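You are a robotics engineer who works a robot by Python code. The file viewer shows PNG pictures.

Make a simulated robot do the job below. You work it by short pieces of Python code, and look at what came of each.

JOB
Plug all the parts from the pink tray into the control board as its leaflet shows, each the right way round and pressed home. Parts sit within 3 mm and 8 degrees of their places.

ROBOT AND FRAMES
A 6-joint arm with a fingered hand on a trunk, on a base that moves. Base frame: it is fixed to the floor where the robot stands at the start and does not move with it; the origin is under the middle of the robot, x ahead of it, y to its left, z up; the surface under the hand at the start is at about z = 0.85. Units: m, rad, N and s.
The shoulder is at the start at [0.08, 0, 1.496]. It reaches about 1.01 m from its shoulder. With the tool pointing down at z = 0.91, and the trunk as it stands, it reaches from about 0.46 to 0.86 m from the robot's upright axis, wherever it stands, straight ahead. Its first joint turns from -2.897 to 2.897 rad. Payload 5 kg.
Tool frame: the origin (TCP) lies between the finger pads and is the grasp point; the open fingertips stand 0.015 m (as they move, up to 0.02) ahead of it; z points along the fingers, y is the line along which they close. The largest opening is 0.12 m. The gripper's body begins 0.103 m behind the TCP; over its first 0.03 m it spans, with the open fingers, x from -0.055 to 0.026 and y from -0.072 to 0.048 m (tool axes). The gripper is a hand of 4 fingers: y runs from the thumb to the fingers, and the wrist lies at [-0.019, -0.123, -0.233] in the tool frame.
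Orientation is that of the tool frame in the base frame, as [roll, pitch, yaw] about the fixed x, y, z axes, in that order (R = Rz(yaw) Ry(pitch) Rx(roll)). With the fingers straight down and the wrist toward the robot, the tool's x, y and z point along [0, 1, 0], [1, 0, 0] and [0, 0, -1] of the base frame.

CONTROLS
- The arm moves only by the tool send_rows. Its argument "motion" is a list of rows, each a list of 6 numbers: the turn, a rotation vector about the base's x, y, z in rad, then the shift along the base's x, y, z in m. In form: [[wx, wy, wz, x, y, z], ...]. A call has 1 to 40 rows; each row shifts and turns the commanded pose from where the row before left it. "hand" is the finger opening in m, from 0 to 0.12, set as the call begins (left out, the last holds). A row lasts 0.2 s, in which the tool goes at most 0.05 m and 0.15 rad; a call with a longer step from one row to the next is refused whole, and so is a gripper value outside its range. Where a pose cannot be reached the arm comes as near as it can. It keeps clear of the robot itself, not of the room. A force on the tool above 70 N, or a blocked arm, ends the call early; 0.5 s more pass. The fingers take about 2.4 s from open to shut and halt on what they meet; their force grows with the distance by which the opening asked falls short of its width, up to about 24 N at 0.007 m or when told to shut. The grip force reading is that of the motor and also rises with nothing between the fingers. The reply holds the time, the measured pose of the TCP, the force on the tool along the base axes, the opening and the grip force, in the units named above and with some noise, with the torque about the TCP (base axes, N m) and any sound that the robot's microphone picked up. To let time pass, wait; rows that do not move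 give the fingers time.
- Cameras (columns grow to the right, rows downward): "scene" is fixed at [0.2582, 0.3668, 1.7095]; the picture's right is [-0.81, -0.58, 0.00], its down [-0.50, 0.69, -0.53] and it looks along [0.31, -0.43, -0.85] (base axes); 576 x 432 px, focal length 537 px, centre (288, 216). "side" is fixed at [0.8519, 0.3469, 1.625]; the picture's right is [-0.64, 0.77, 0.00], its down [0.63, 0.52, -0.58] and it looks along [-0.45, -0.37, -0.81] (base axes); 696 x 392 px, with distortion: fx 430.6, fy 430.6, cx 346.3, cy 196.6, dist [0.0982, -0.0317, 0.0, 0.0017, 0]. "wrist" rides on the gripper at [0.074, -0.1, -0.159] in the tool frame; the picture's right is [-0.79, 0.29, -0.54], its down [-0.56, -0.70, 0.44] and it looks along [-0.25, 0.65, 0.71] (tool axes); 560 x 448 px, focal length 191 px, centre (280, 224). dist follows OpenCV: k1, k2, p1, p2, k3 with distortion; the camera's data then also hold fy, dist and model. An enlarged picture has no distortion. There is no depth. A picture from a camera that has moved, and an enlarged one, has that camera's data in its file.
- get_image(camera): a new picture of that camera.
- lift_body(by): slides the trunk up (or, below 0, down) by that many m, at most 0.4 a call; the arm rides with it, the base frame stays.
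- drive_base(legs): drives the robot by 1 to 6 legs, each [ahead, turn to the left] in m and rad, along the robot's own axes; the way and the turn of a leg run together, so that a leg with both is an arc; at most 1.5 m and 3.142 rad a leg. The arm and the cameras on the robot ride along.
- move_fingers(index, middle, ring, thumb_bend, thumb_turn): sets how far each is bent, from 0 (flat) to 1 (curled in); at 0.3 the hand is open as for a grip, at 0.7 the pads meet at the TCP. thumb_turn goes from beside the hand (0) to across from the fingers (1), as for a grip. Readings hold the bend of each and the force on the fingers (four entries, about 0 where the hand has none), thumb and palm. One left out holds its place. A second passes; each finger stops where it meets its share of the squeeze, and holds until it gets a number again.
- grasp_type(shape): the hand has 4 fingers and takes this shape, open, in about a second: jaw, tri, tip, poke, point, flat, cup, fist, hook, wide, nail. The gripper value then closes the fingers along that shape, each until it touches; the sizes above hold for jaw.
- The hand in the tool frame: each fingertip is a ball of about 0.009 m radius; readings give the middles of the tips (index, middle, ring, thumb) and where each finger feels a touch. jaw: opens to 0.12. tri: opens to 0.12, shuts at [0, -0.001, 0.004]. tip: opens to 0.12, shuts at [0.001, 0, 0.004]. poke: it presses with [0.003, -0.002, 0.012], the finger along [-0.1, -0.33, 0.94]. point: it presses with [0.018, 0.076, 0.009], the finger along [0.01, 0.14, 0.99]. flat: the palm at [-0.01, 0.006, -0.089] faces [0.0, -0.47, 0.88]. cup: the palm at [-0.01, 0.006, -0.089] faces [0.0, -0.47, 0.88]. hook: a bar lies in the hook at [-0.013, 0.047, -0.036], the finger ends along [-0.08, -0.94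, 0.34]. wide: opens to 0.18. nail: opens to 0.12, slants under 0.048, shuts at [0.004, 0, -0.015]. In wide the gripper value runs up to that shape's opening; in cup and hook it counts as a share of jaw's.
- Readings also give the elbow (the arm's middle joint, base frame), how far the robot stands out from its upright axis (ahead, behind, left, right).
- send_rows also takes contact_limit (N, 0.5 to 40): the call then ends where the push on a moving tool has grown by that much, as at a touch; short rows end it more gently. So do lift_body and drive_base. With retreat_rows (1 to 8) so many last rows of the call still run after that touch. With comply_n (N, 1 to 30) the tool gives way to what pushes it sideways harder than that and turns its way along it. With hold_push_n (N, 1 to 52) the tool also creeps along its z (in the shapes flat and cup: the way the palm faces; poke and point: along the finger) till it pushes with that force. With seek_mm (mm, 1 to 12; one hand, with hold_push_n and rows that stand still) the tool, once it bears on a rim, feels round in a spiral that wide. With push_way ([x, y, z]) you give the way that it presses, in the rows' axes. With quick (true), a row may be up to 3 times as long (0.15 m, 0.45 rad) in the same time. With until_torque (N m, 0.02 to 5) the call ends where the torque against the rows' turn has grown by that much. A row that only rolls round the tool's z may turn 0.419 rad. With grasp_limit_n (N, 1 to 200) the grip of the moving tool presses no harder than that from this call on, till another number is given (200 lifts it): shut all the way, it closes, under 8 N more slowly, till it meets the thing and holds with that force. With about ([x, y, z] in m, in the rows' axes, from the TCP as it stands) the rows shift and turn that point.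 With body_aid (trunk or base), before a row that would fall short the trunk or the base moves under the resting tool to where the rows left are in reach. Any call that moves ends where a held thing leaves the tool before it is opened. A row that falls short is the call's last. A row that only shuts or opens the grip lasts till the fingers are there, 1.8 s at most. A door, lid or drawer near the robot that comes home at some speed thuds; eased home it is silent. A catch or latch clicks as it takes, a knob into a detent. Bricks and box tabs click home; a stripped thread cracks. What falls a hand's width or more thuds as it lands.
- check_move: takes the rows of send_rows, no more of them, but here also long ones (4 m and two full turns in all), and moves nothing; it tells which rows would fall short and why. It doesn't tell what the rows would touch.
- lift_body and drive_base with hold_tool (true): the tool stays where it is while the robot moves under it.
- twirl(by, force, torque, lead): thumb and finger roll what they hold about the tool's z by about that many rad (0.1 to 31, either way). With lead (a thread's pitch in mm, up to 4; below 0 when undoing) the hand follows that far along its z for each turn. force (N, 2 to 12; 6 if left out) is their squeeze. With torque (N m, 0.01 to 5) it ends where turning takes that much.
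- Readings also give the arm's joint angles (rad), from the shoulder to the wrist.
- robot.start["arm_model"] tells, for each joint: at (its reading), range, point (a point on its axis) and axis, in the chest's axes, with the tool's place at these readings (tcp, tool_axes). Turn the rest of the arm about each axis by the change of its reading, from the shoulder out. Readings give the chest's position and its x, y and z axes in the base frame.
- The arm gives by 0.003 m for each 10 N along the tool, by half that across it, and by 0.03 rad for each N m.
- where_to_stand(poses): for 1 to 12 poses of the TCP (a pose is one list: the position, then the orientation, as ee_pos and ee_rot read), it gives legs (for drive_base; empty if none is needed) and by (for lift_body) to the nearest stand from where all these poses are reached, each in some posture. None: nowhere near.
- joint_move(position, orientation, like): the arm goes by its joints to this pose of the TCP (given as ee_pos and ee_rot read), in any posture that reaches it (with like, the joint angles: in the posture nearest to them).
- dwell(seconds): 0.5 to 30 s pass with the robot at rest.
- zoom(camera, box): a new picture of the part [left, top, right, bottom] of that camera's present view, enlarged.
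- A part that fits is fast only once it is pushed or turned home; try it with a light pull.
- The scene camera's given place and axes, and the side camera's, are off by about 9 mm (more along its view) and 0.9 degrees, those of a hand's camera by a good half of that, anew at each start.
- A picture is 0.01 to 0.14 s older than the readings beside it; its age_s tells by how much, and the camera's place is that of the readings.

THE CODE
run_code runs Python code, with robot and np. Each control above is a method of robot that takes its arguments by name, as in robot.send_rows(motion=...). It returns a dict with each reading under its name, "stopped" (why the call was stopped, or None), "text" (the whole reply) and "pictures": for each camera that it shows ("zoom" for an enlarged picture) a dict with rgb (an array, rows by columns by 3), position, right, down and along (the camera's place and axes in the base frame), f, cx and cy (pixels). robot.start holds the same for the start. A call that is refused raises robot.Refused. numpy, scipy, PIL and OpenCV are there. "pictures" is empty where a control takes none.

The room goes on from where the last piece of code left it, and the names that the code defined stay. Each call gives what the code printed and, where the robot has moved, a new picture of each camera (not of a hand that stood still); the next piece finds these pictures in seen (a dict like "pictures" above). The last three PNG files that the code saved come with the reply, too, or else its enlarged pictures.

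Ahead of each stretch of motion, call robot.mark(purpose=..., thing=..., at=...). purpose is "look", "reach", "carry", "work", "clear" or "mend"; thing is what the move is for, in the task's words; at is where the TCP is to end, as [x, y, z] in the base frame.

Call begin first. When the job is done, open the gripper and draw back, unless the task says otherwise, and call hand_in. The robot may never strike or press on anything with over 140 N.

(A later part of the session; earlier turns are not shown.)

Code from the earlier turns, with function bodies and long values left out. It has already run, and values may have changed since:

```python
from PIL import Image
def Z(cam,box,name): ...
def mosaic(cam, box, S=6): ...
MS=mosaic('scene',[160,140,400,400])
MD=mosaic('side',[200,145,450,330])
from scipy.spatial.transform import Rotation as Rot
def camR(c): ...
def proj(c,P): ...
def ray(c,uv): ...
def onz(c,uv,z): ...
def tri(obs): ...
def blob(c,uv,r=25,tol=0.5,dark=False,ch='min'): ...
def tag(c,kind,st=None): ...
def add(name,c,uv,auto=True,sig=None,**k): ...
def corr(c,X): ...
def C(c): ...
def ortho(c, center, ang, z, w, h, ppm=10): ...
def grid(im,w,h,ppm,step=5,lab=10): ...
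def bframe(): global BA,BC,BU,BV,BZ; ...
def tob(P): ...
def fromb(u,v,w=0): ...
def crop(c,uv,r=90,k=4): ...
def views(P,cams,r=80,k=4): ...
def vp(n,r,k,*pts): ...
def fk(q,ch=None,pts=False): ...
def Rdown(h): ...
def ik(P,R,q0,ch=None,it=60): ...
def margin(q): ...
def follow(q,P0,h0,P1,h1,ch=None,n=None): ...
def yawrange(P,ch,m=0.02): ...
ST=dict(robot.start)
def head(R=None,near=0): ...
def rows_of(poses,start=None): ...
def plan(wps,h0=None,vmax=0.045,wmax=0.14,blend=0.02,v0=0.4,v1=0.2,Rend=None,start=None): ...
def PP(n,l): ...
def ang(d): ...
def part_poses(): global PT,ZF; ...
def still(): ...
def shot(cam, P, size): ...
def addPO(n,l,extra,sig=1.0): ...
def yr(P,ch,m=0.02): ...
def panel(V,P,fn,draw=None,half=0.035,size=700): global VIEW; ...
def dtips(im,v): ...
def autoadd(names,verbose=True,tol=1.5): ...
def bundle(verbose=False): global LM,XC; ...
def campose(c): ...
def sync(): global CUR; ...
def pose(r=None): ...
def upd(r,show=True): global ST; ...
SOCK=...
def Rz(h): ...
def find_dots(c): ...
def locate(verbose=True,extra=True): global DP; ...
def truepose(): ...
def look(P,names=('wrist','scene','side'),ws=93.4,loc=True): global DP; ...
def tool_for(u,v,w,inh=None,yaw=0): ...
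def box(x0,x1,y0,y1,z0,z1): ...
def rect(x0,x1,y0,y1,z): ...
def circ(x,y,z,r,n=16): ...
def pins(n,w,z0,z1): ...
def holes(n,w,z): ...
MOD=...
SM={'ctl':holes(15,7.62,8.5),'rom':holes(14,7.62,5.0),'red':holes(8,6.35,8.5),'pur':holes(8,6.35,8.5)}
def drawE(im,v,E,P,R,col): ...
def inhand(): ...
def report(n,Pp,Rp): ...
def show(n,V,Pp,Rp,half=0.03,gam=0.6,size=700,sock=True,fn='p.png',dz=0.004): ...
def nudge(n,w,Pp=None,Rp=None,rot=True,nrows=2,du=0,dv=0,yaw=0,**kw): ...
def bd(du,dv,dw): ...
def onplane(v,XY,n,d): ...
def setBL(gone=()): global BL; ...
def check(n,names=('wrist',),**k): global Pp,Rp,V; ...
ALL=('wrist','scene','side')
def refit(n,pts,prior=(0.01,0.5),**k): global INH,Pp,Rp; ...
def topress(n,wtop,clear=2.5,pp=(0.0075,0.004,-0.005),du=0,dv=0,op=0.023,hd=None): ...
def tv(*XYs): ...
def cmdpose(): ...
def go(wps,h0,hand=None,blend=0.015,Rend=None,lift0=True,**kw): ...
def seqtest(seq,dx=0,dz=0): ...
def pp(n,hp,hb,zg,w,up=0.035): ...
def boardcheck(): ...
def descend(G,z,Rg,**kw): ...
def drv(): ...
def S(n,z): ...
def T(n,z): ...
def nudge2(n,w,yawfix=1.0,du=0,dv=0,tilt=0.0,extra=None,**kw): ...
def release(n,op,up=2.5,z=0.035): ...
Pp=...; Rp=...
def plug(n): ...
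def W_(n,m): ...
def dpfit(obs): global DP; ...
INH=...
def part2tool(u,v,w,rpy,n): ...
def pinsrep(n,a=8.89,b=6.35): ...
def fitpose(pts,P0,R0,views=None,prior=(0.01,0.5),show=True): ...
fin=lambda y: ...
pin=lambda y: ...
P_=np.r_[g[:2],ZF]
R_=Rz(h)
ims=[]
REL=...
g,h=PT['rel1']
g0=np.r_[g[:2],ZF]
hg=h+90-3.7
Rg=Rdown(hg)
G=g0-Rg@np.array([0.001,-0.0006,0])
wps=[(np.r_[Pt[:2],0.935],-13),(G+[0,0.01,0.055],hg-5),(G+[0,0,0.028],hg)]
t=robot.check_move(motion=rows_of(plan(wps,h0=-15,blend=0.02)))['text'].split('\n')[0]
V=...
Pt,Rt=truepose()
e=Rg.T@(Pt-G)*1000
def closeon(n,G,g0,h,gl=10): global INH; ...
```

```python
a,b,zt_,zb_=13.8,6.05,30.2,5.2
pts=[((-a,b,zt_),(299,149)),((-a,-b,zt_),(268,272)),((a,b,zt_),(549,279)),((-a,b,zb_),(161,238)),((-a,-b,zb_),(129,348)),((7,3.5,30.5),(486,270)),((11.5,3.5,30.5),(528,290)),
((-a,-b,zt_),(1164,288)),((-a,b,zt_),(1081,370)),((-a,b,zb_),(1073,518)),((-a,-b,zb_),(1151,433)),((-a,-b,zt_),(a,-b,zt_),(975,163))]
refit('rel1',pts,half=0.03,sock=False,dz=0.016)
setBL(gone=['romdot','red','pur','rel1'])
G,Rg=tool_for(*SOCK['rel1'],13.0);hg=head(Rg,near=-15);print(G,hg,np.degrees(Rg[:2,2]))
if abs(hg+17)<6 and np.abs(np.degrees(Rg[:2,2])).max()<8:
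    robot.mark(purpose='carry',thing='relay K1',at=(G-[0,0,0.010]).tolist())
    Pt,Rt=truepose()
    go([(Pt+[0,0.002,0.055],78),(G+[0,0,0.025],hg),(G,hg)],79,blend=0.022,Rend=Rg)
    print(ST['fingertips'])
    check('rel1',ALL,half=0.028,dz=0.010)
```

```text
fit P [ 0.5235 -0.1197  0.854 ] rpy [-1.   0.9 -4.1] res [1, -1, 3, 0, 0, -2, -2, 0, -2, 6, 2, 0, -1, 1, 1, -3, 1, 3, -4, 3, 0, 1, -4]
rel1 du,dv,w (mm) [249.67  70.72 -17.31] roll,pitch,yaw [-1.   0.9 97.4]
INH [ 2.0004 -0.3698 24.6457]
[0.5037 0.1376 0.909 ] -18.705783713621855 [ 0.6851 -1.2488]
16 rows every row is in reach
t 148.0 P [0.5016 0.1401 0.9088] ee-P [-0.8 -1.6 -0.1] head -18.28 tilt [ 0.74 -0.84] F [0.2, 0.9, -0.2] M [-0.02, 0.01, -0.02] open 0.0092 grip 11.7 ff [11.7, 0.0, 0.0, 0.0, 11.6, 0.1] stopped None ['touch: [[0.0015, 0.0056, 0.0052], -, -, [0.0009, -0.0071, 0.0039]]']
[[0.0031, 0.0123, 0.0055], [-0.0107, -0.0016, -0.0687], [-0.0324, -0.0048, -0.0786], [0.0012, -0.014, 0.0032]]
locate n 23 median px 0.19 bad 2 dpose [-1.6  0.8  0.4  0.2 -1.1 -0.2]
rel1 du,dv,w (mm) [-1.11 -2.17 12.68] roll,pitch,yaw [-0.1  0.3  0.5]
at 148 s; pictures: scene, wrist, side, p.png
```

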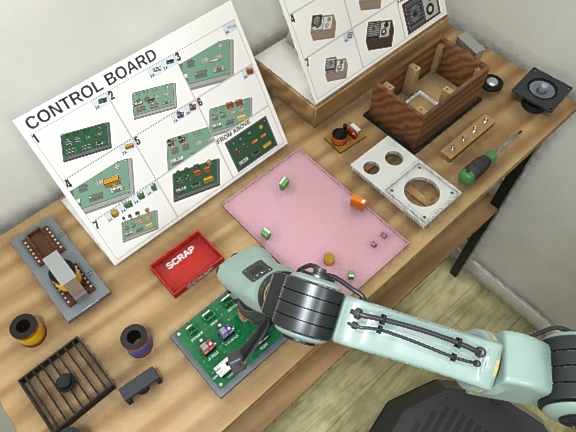

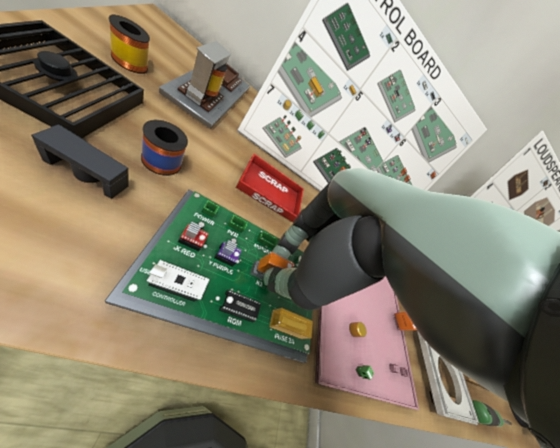

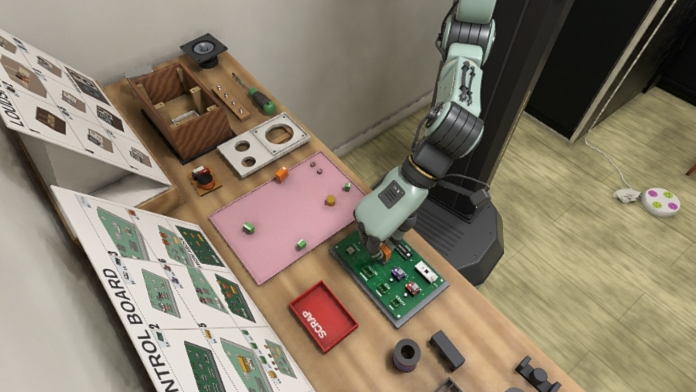

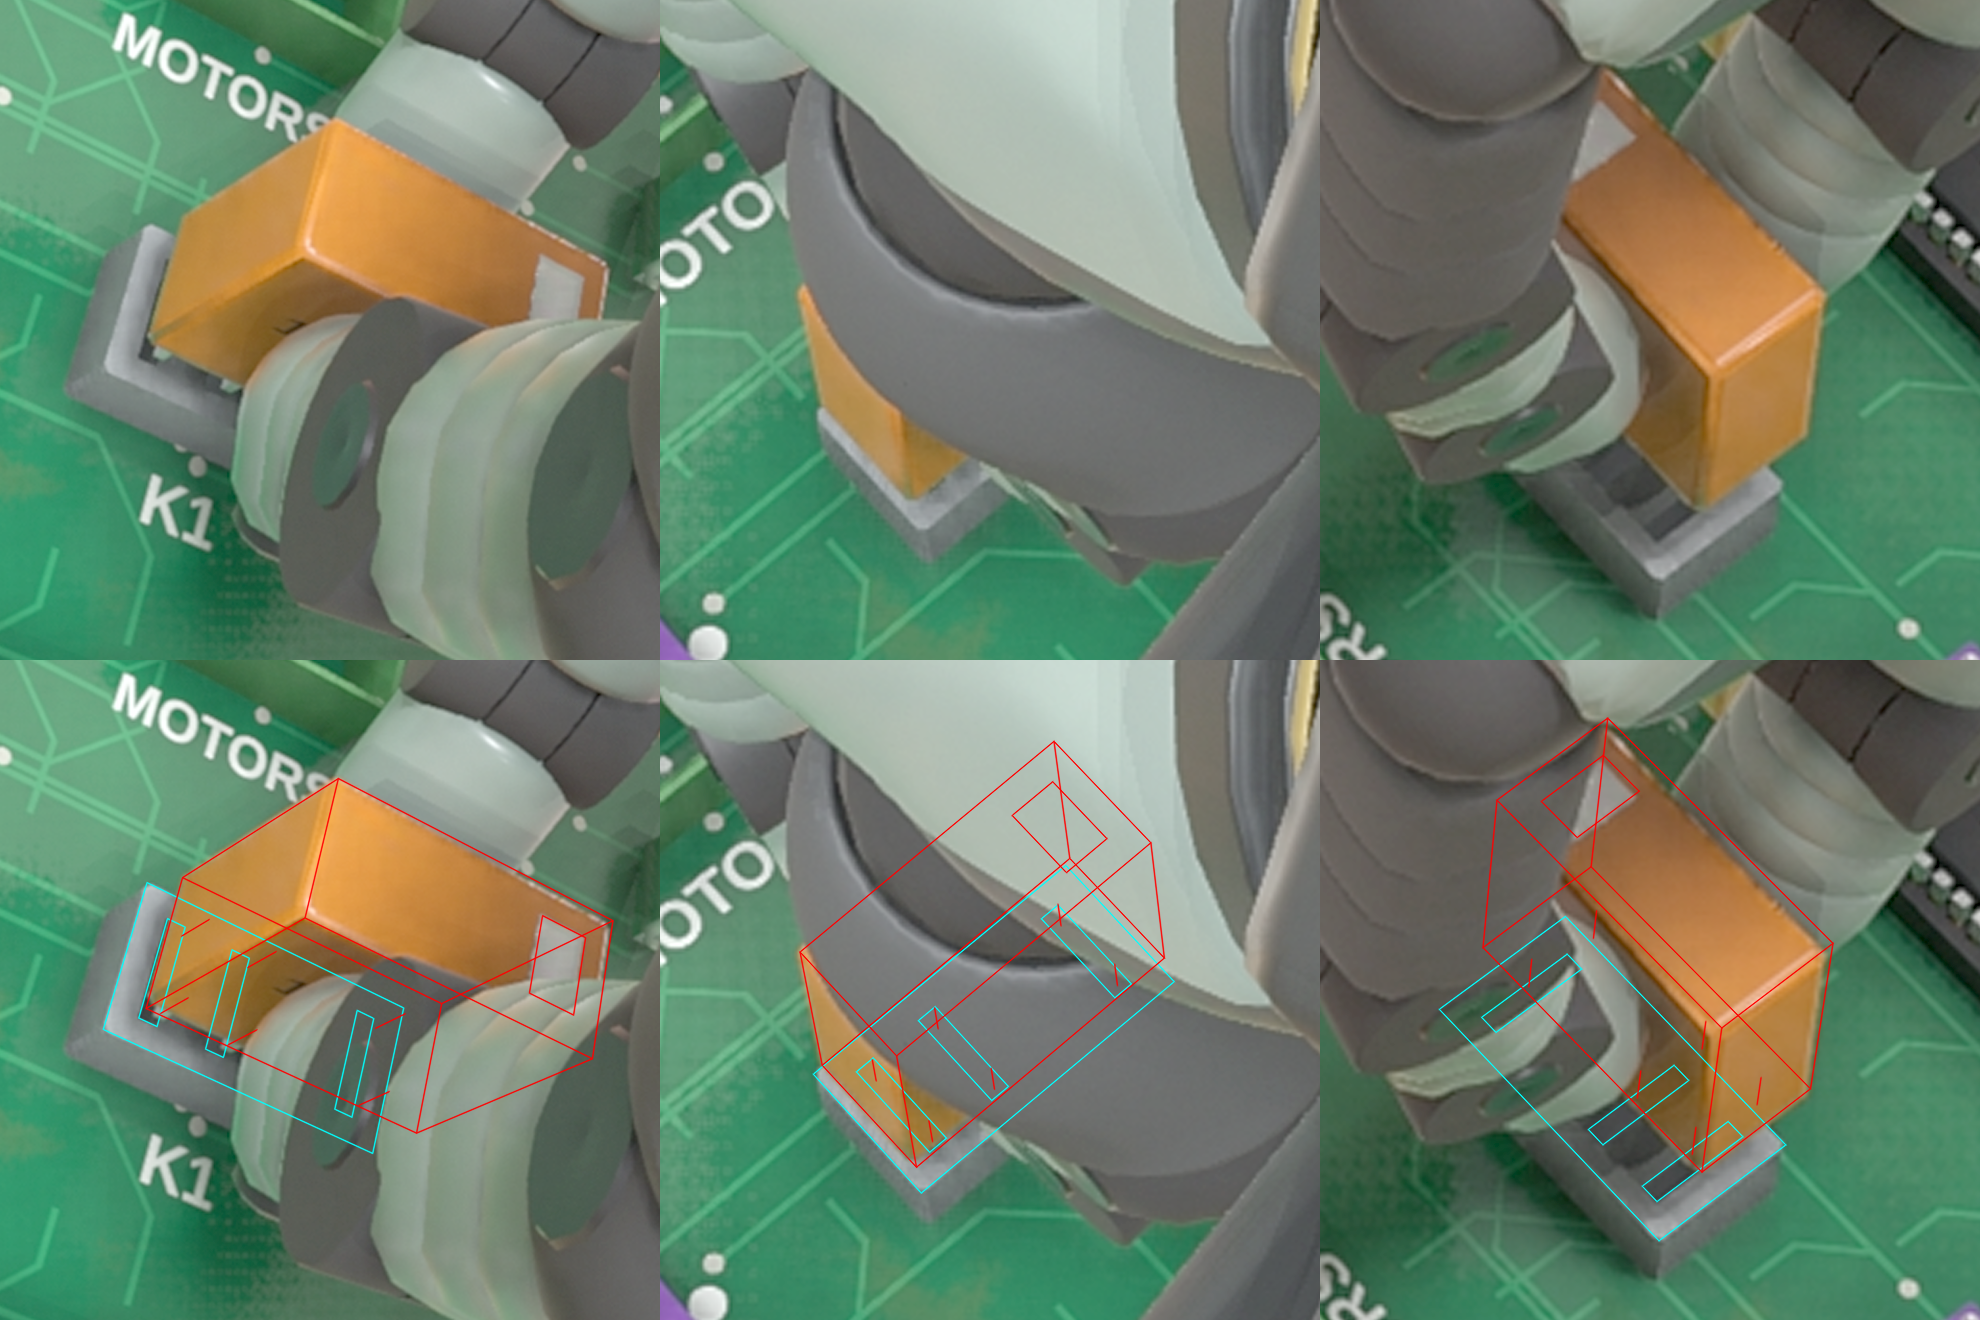

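```python
pts=[((-a,b,zt_),(335,119)),((-a,-b,zt_),(304,254)),((a,b,zt_),(609,264)),((-a,b,zb_),(183,215)),((-a,-b,zb_),(150,342)),((7,3.5,30.5),(540,254)),((11.5,3.5,30.5),(583,276)),
((-a,b,zt_),(800,289)),((-a,-b,zb_),(914,500)),
((-a,-b,zt_),(1825,293)),((-a,b,zt_),(1713,374)),((-a,b,zb_),(1701,510)),((-a,-b,zb_),(1807,435)),((a,-b,zt_),(1605,68)),((11.5,-3.5,30.5),(1599,101)),((7,-3.5,30.5),(1634,136))]
refit('rel1',pts,half=0.028,dz=0.010)
nudge2('rel1',9.2,yawfix=1,tilt=0.9,contact_limit=3)
print(ST['fingertips'])
check('rel1',ALL,half=0.028,dz=0.010)
```

```text
fit P [0.5026 0.1406 0.8835] rpy [  -0.5    0.4 -101.8] res [3, 0, 1, -2, -3, -2, 1, 3, -2, 1, 0, 0, 0, 0, 0, 1, -1, 2, -1, -2, 2, -1, -3, 4, -3, -2, 0, 0, 1, 0, 1, 1]
rel1 du,dv,w (mm) [-1.14 -1.94 12.17] roll,pitch,yaw [-0.5  0.4 -0.2]
INH [ 2.0683 -0.15   25.1605]
nudge [ 1.51 -1.3  -2.97] [-0.47 -0.37  0.19]
t 148.7 P [0.5043 0.1388 0.9049] ee-P [-1.3 -0.2  1.6] head -18.14 tilt [ 0.99 -1.24] F [-0.5, -0.4, 0.3] M [-0.01, 0.03, 0.02] open 0.0099 grip 12.3 ff [11.0, 0.1, 0.1, 0.0, 11.0, 0.0] stopped None ['touch: [[0.0023, 0.0057, 0.0041], -, -, [0.0021, -0.0076, 0.0032]]']
[[0.0027, 0.0117, 0.0041], [-0.0107, -0.0016, -0.0687], [-0.0324, -0.0048, -0.0786], [0.0016, -0.014, 0.0034]]
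locate n 23 median px 0.17 bad 2 dpose [-3.1 -0.7 -1.  -0.3 -0.6  1. ]
rel1 du,dv,w (mm) [-0.6   0.51  9.37] roll,pitch,yaw [-0.1  0.  -0.1]
at 149 s; pictures: scene, wrist, side, p.png
```

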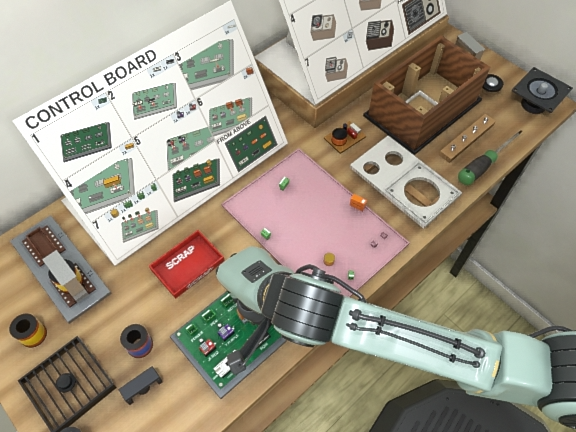

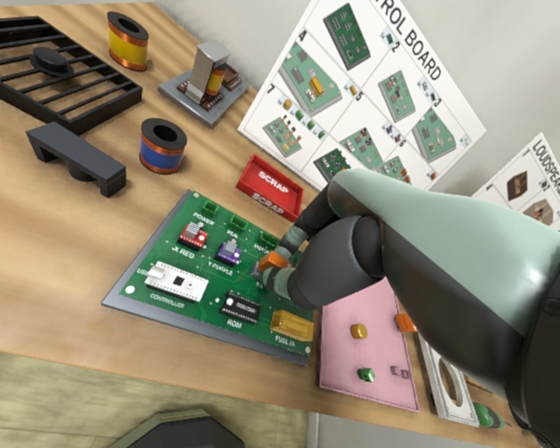

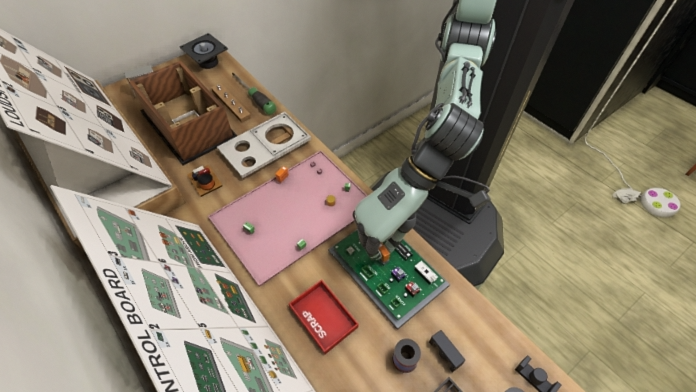

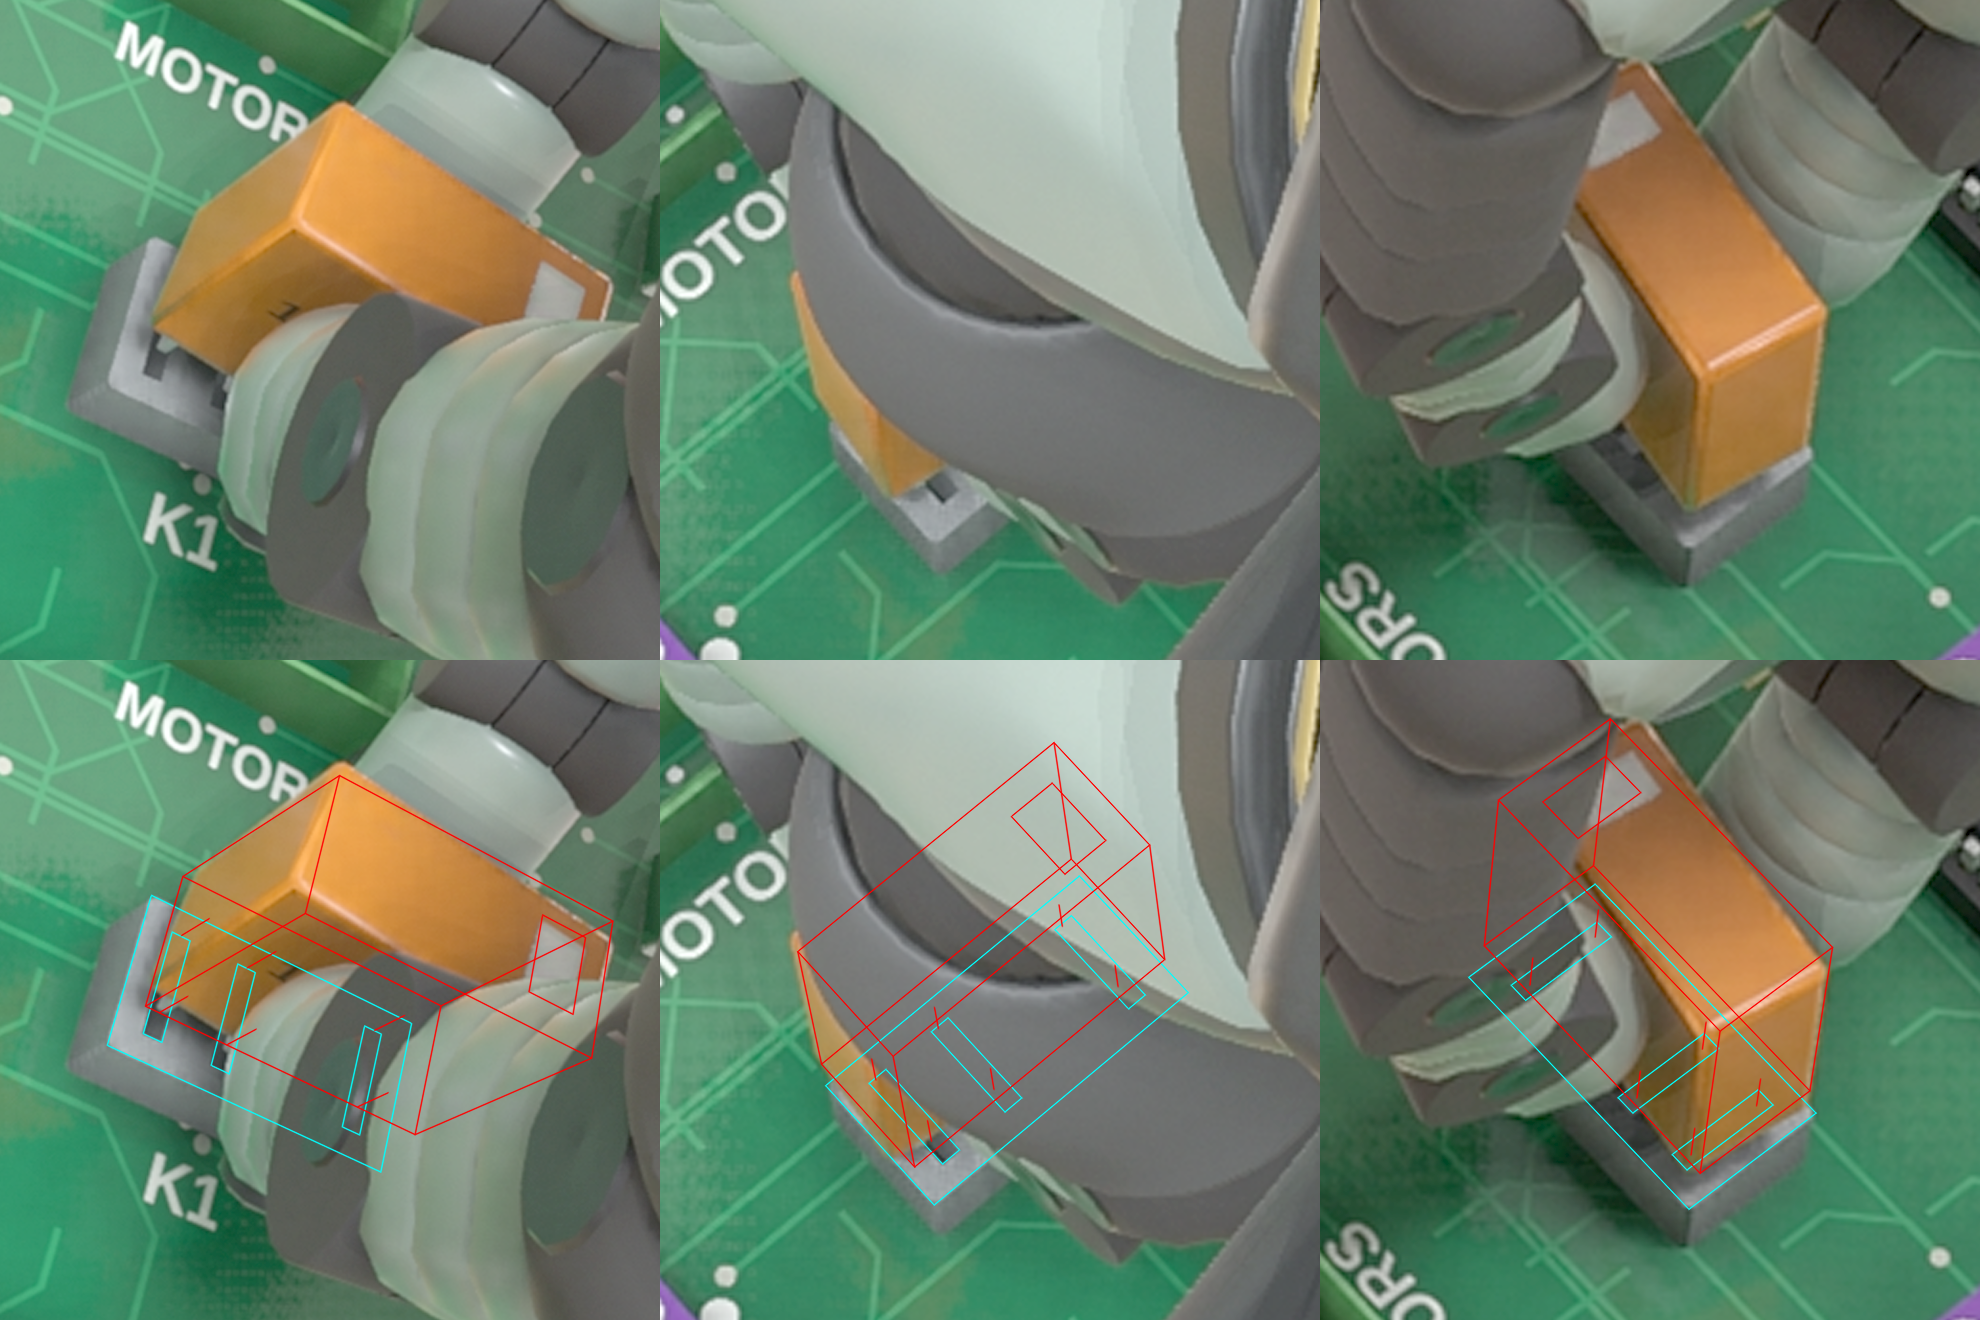

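```python
pts=[((-a,b,zt_),(341,102)),((-a,-b,zt_),(294,229)),((a,b,zt_),(612,280)),((-a,b,zb_),(198,211)),((-a,-b,zb_),(154,329)),((7,3.5,30.5),(541,261)),((11.5,3.5,30.5),(585,290)),
((-a,b,zt_),(791,275)),((-a,-b,zb_),(892,498)),
((-a,-b,zt_),(1826,308)),((-a,b,zt_),(1705,373)),((-a,b,zb_),(1691,509)),((-a,-b,zb_),(1808,445)),((a,-b,zt_),(1641,60)),((11.5,-3.5,30.5),(1631,91)),((7,-3.5,30.5),(1662,130))]
refit('rel1',pts,half=0.028,dz=0.010);pinsrep('rel1',10.5,3.75)
print(Rot.from_matrix(INH[1]).as_euler('xyz',degrees=True),ST['bend'])
```

```text
fit P [0.5042 0.1399 0.8814] rpy [  -1.    -1.2 -108.9] res [5, 1, 5, -4, -1, 0, -3, -1, -8, -3, 1, 1, 0, 0, 0, 4, 5, 1, 1, 0, 2, 4, -3, 1, -3, -3, 0, -2, 0, 0, -1, 1]
rel1 du,dv,w (mm) [-0.83 -0.25 10.08] roll,pitch,yaw [-1.  -1.2 -7.3]
INH [ 2.1893 -0.9164 24.4252]
[[-0.26, 1.05, 9.79], [-1.22, 1.11, 9.92], [-0.44, -1.62, 10.25], [-1.39, -1.56, 10.37]]
[ 177.6034    0.2338 -179.3632] [0.67, 1.0, 1.0, 0.66, 1.0]
at 149 s; pictures: p.png
```

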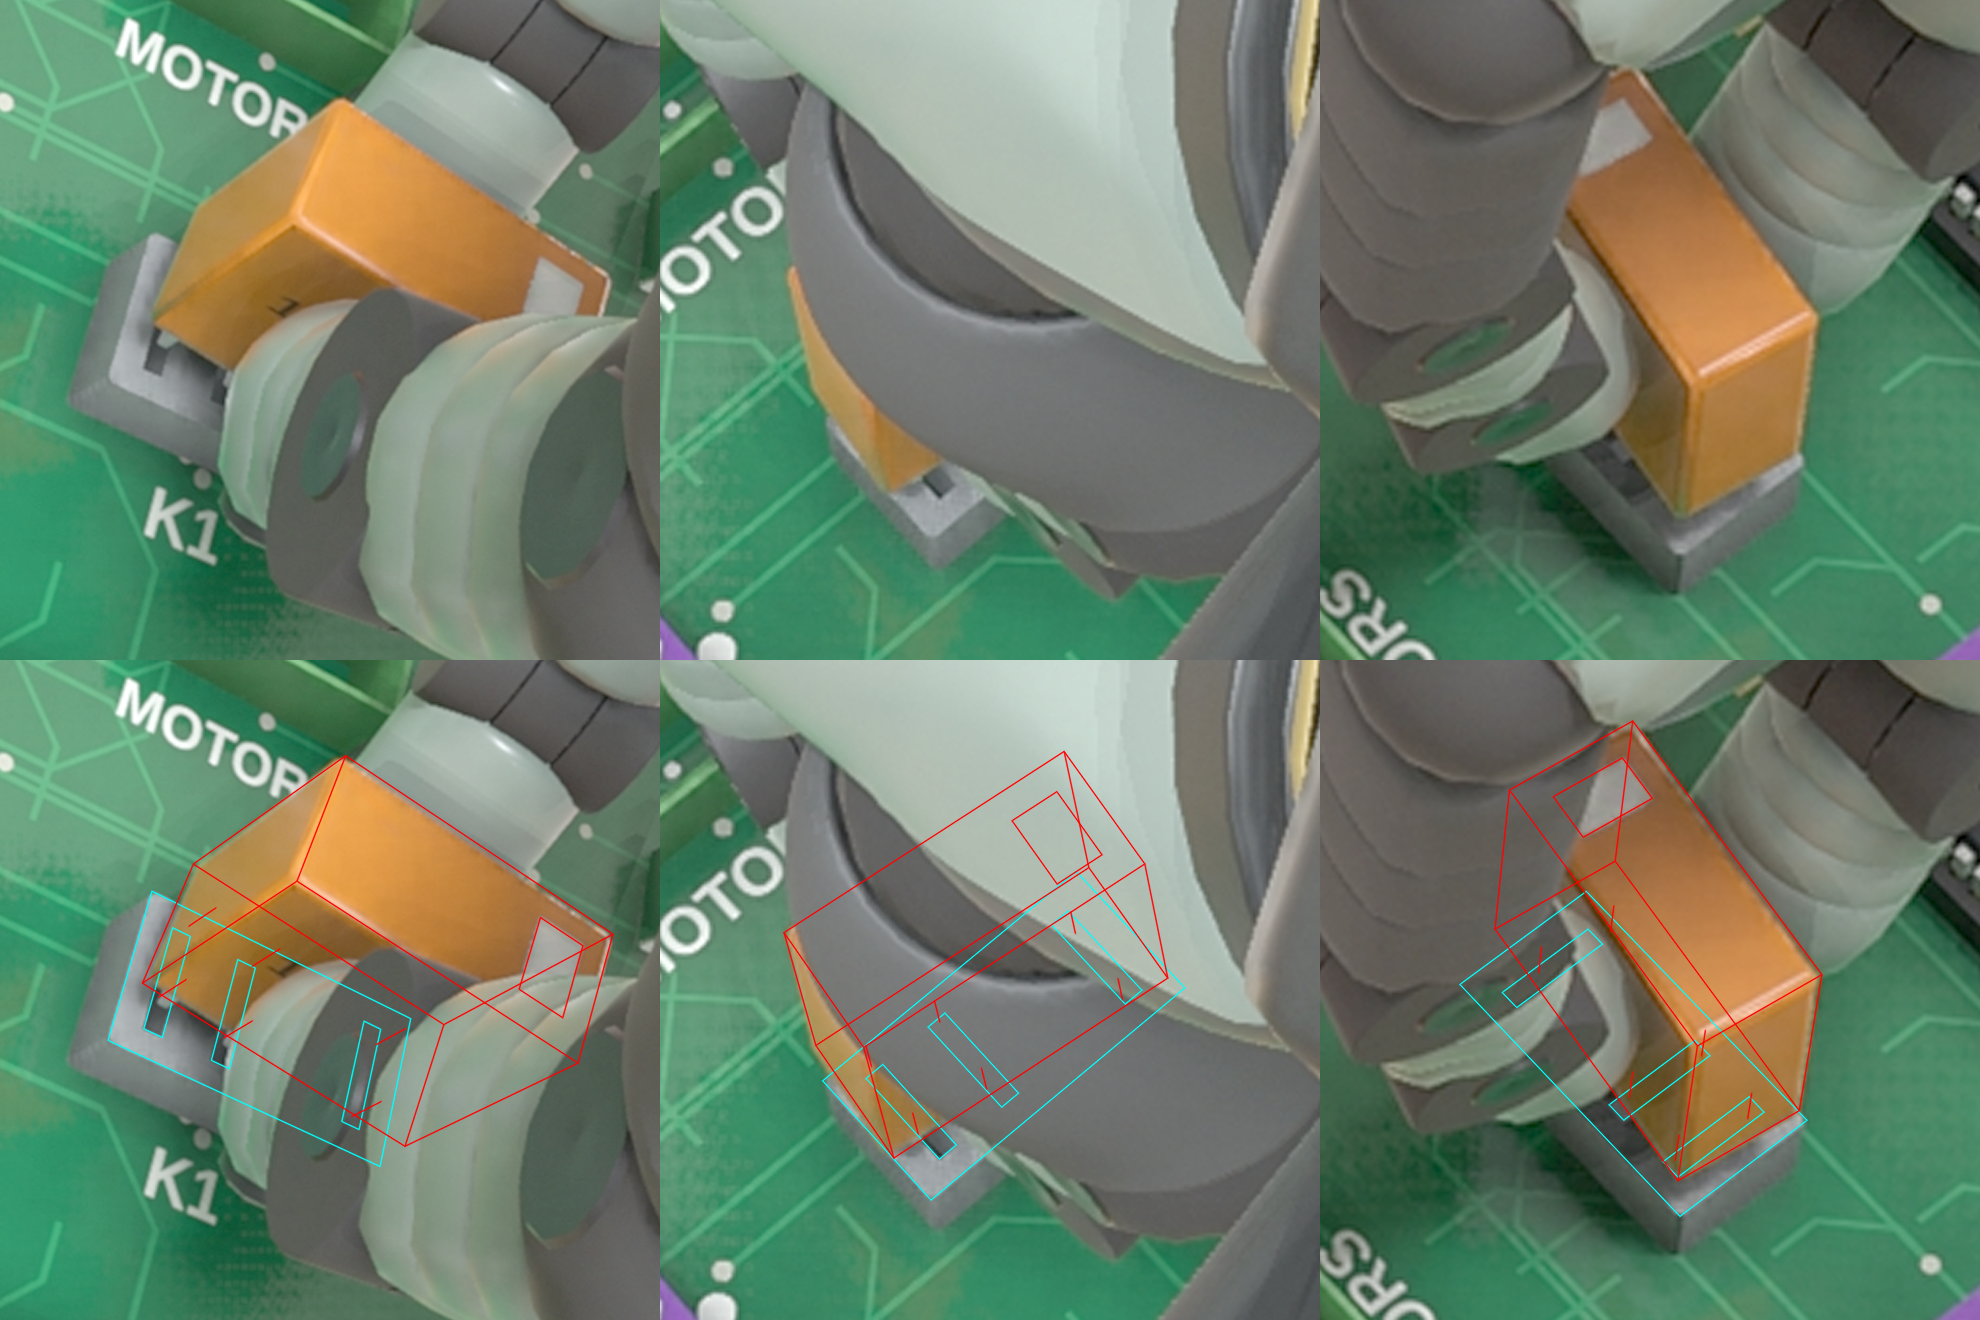

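```python
ps=[part2tool(-0.35,0.1,9.7,(-0.5,-0.6,-2.5),'rel1'),part2tool(-0.25,0.15,8.8,(-0.3,-0.3,-1.5),'rel1'),part2tool(-0.25,0.15,6.8,(-0.3,-0.3,-1.5),'rel1')]
robot.mark(purpose='work',thing='relay K1',at=(ps[-1][0]-[0,0,0.004]).tolist())
upd(robot.send_rows(motion=rows_of(ps,truepose()),contact_limit=3))
print(ST['fingertips'])
check('rel1',ALL,half=0.028,dz=0.012)
```

```text
t 150.2 P [0.504  0.1375 0.9025] ee-P [-0.1 -0.6  1.8] head -12.70 tilt [ 2.09 -0.34] F [-0.2, -0.3, 0.2] M [0.01, -0.02, -0.02] open 0.0104 grip 12.3 ff [11.3, 0.0, 0.1, 0.0, 11.3, 0.0] stopped stopped in row 3: the force on the tool changed by as much as was asked; the commanded pose now lies on the row's line, as far along as the tool got ['touch: [[0.0019, 0.0061, 0.0041], -, -, [0.0004, -0.0076, 0.0026]]', "stopped in row 3: the force on the tool changed by as much as was asked; the commanded pose now lies on the row's line, as far along as the tool got"]
[[0.0027, 0.0117, 0.0041], [-0.0107, -0.0016, -0.0687], [-0.0324, -0.0048, -0.0786], [0.0008, -0.0136, 0.0029]]
locate n 25 median px 0.20 bad 1 dpose [-3.   0.6 -0.5  0.6 -0.9  1.2]
rel1 du,dv,w (mm) [0.15 0.74 7.95] roll,pitch,yaw [-0.3 -0.3 -1.8]
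at 150 s; pictures: scene, wrist, side, p.png
```

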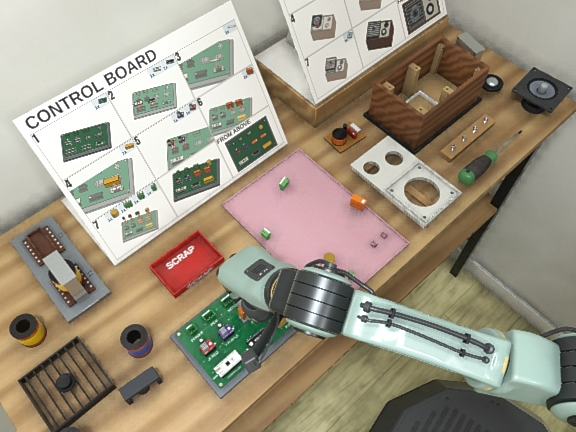

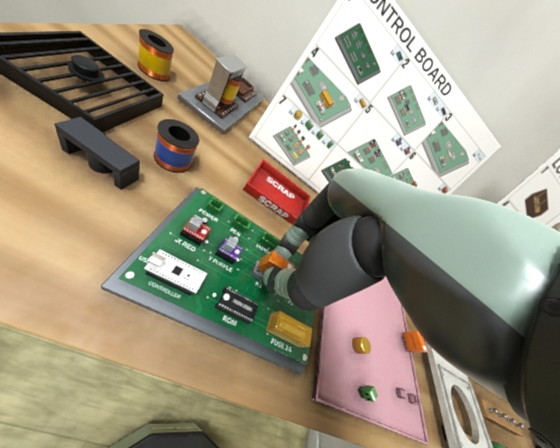

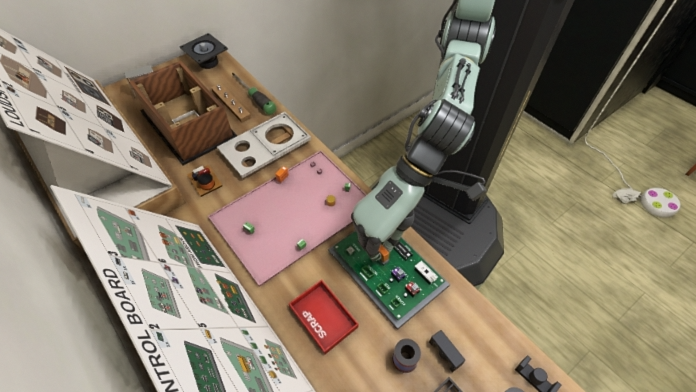

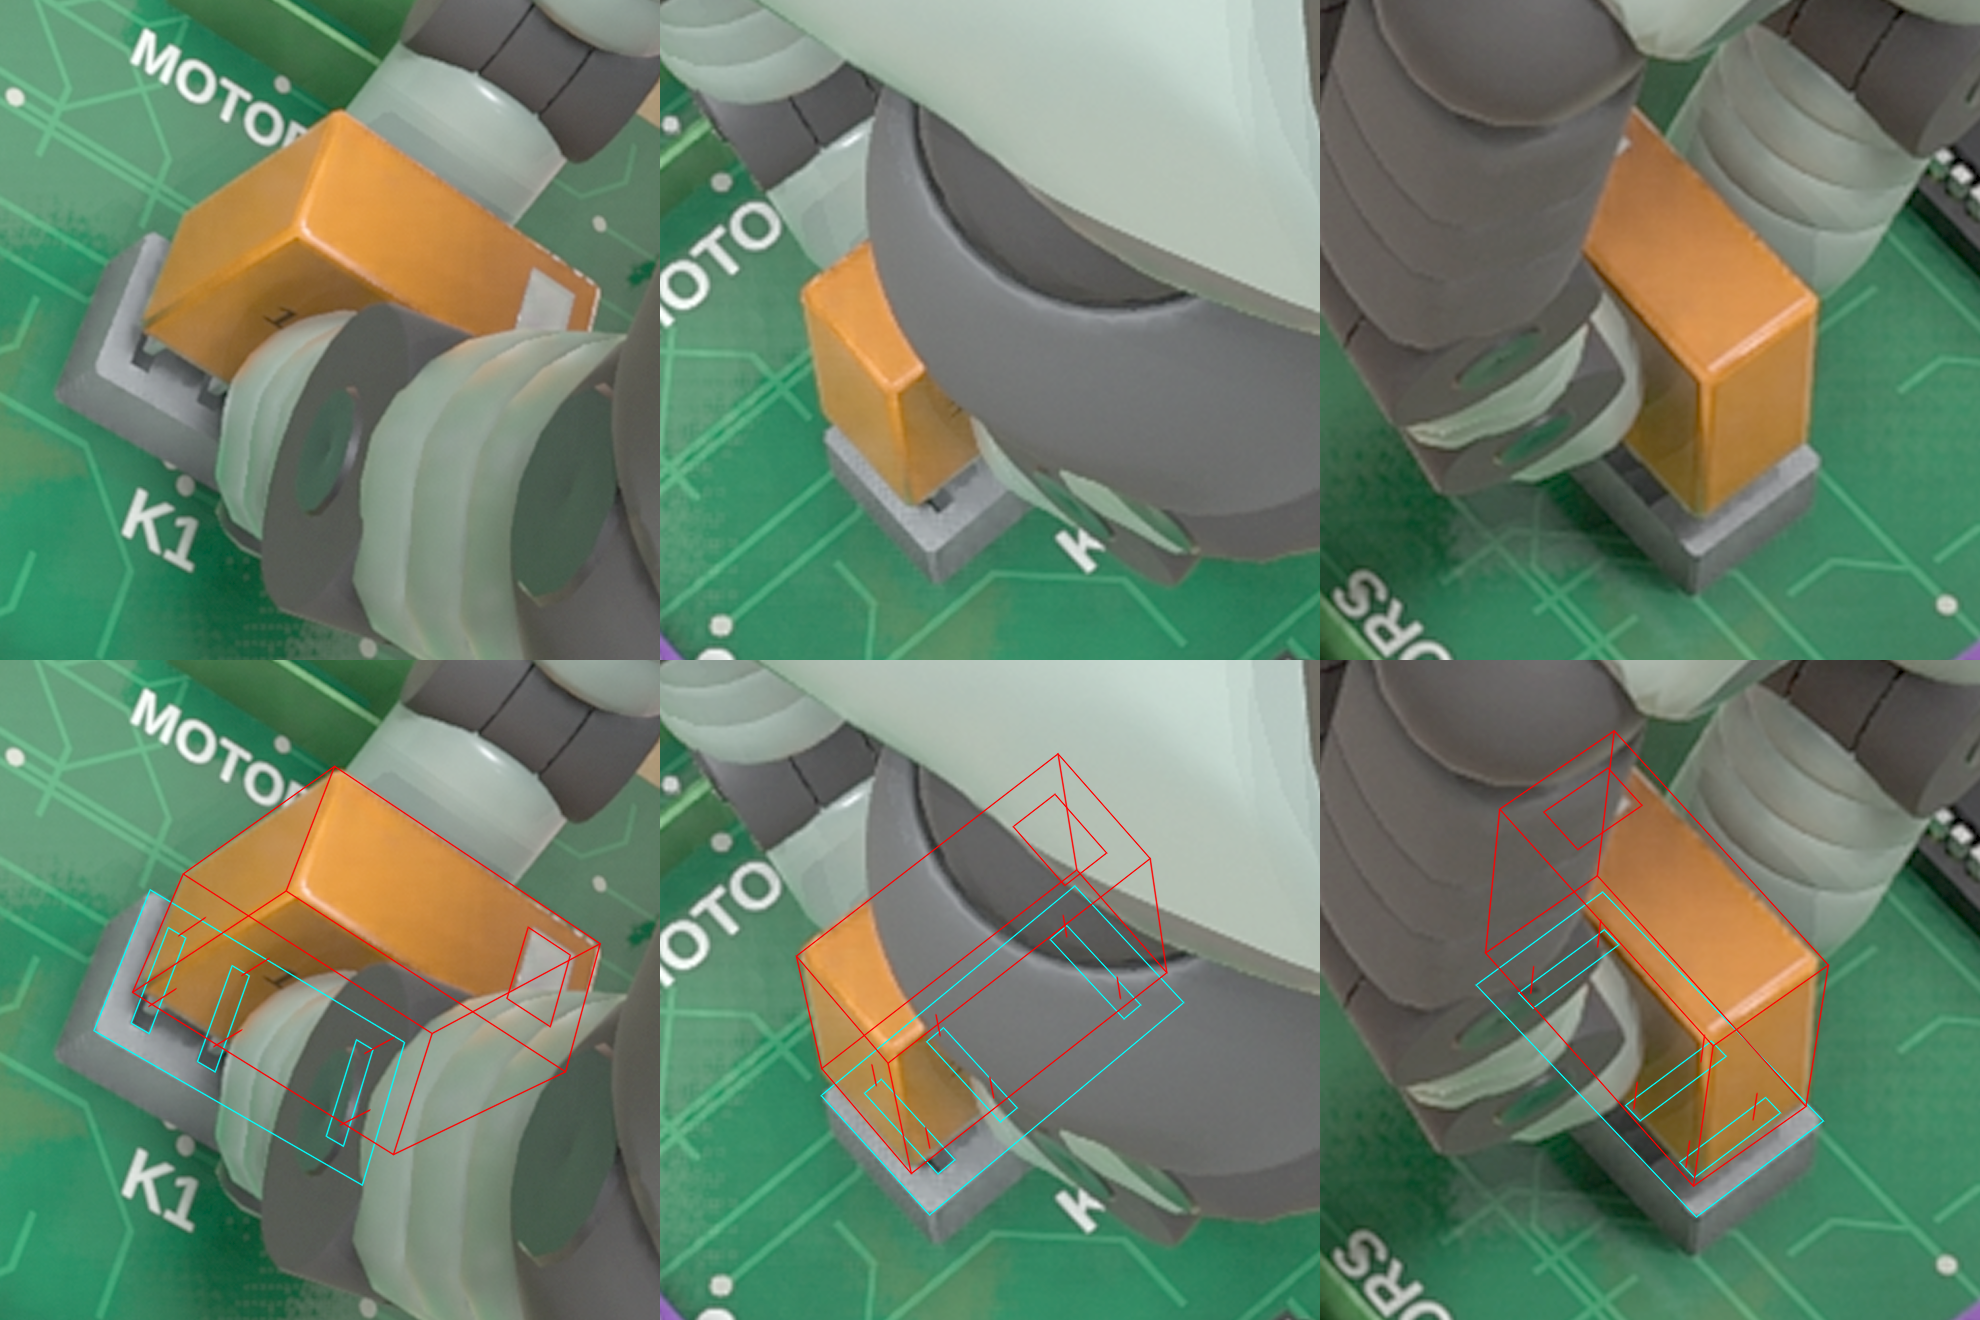

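```python
pts=[((-a,b,zt_),(339,110)),((-a,-b,zt_),(298,237)),((a,b,zt_),(600,285)),((-a,b,zb_),(185,213)),((-a,-b,zb_),(143,332)),((7,3.5,30.5),(533,266)),((11.5,3.5,30.5),(574,294)),
((-a,b,zt_),(802,289)),((-a,-b,zt_),(895,392)),((-a,-b,zb_),(914,507)),((-a,b,zb_),(822,408)),
((-a,-b,zt_),(1817,299)),((-a,b,zt_),(1706,381)),((-a,b,zb_),(1700,517)),((-a,-b,zb_),(1809,438)),((-a,-b,zt_),(a,-b,zt_),(1635,110))]
refit('rel1',pts,half=0.028,dz=0.012);pinsrep('rel1',10.5,3.75)
V1={'wrist':V['wrist'],'scene':V['scene']}
show('rel1',V1,Pp,Rp,half=0.02,size=900,dz=0.003)
```

```text
fit P [0.505  0.139  0.8793] rpy [  -1.2    1.3 -102.3] res [3, 1, 1, -5, 0, -2, 0, 3, -4, 0, 1, 0, 1, -1, 1, 2, -1, 0, -1, 2, 3, 2, 1, -1, 2, -2, -3, 3, -4, 2, -1]
rel1 du,dv,w (mm) [-0.04  0.69  7.98] roll,pitch,yaw [-1.2  1.3 -0.7]
INH [ 2.3719 -0.9652 24.3877]
[[0.01, 0.82, 8.14], [-0.08, 0.83, 8.3], [0.0, 0.56, 7.66], [-0.09, 0.56, 7.82]]
at 150 s; pictures: p.png
```

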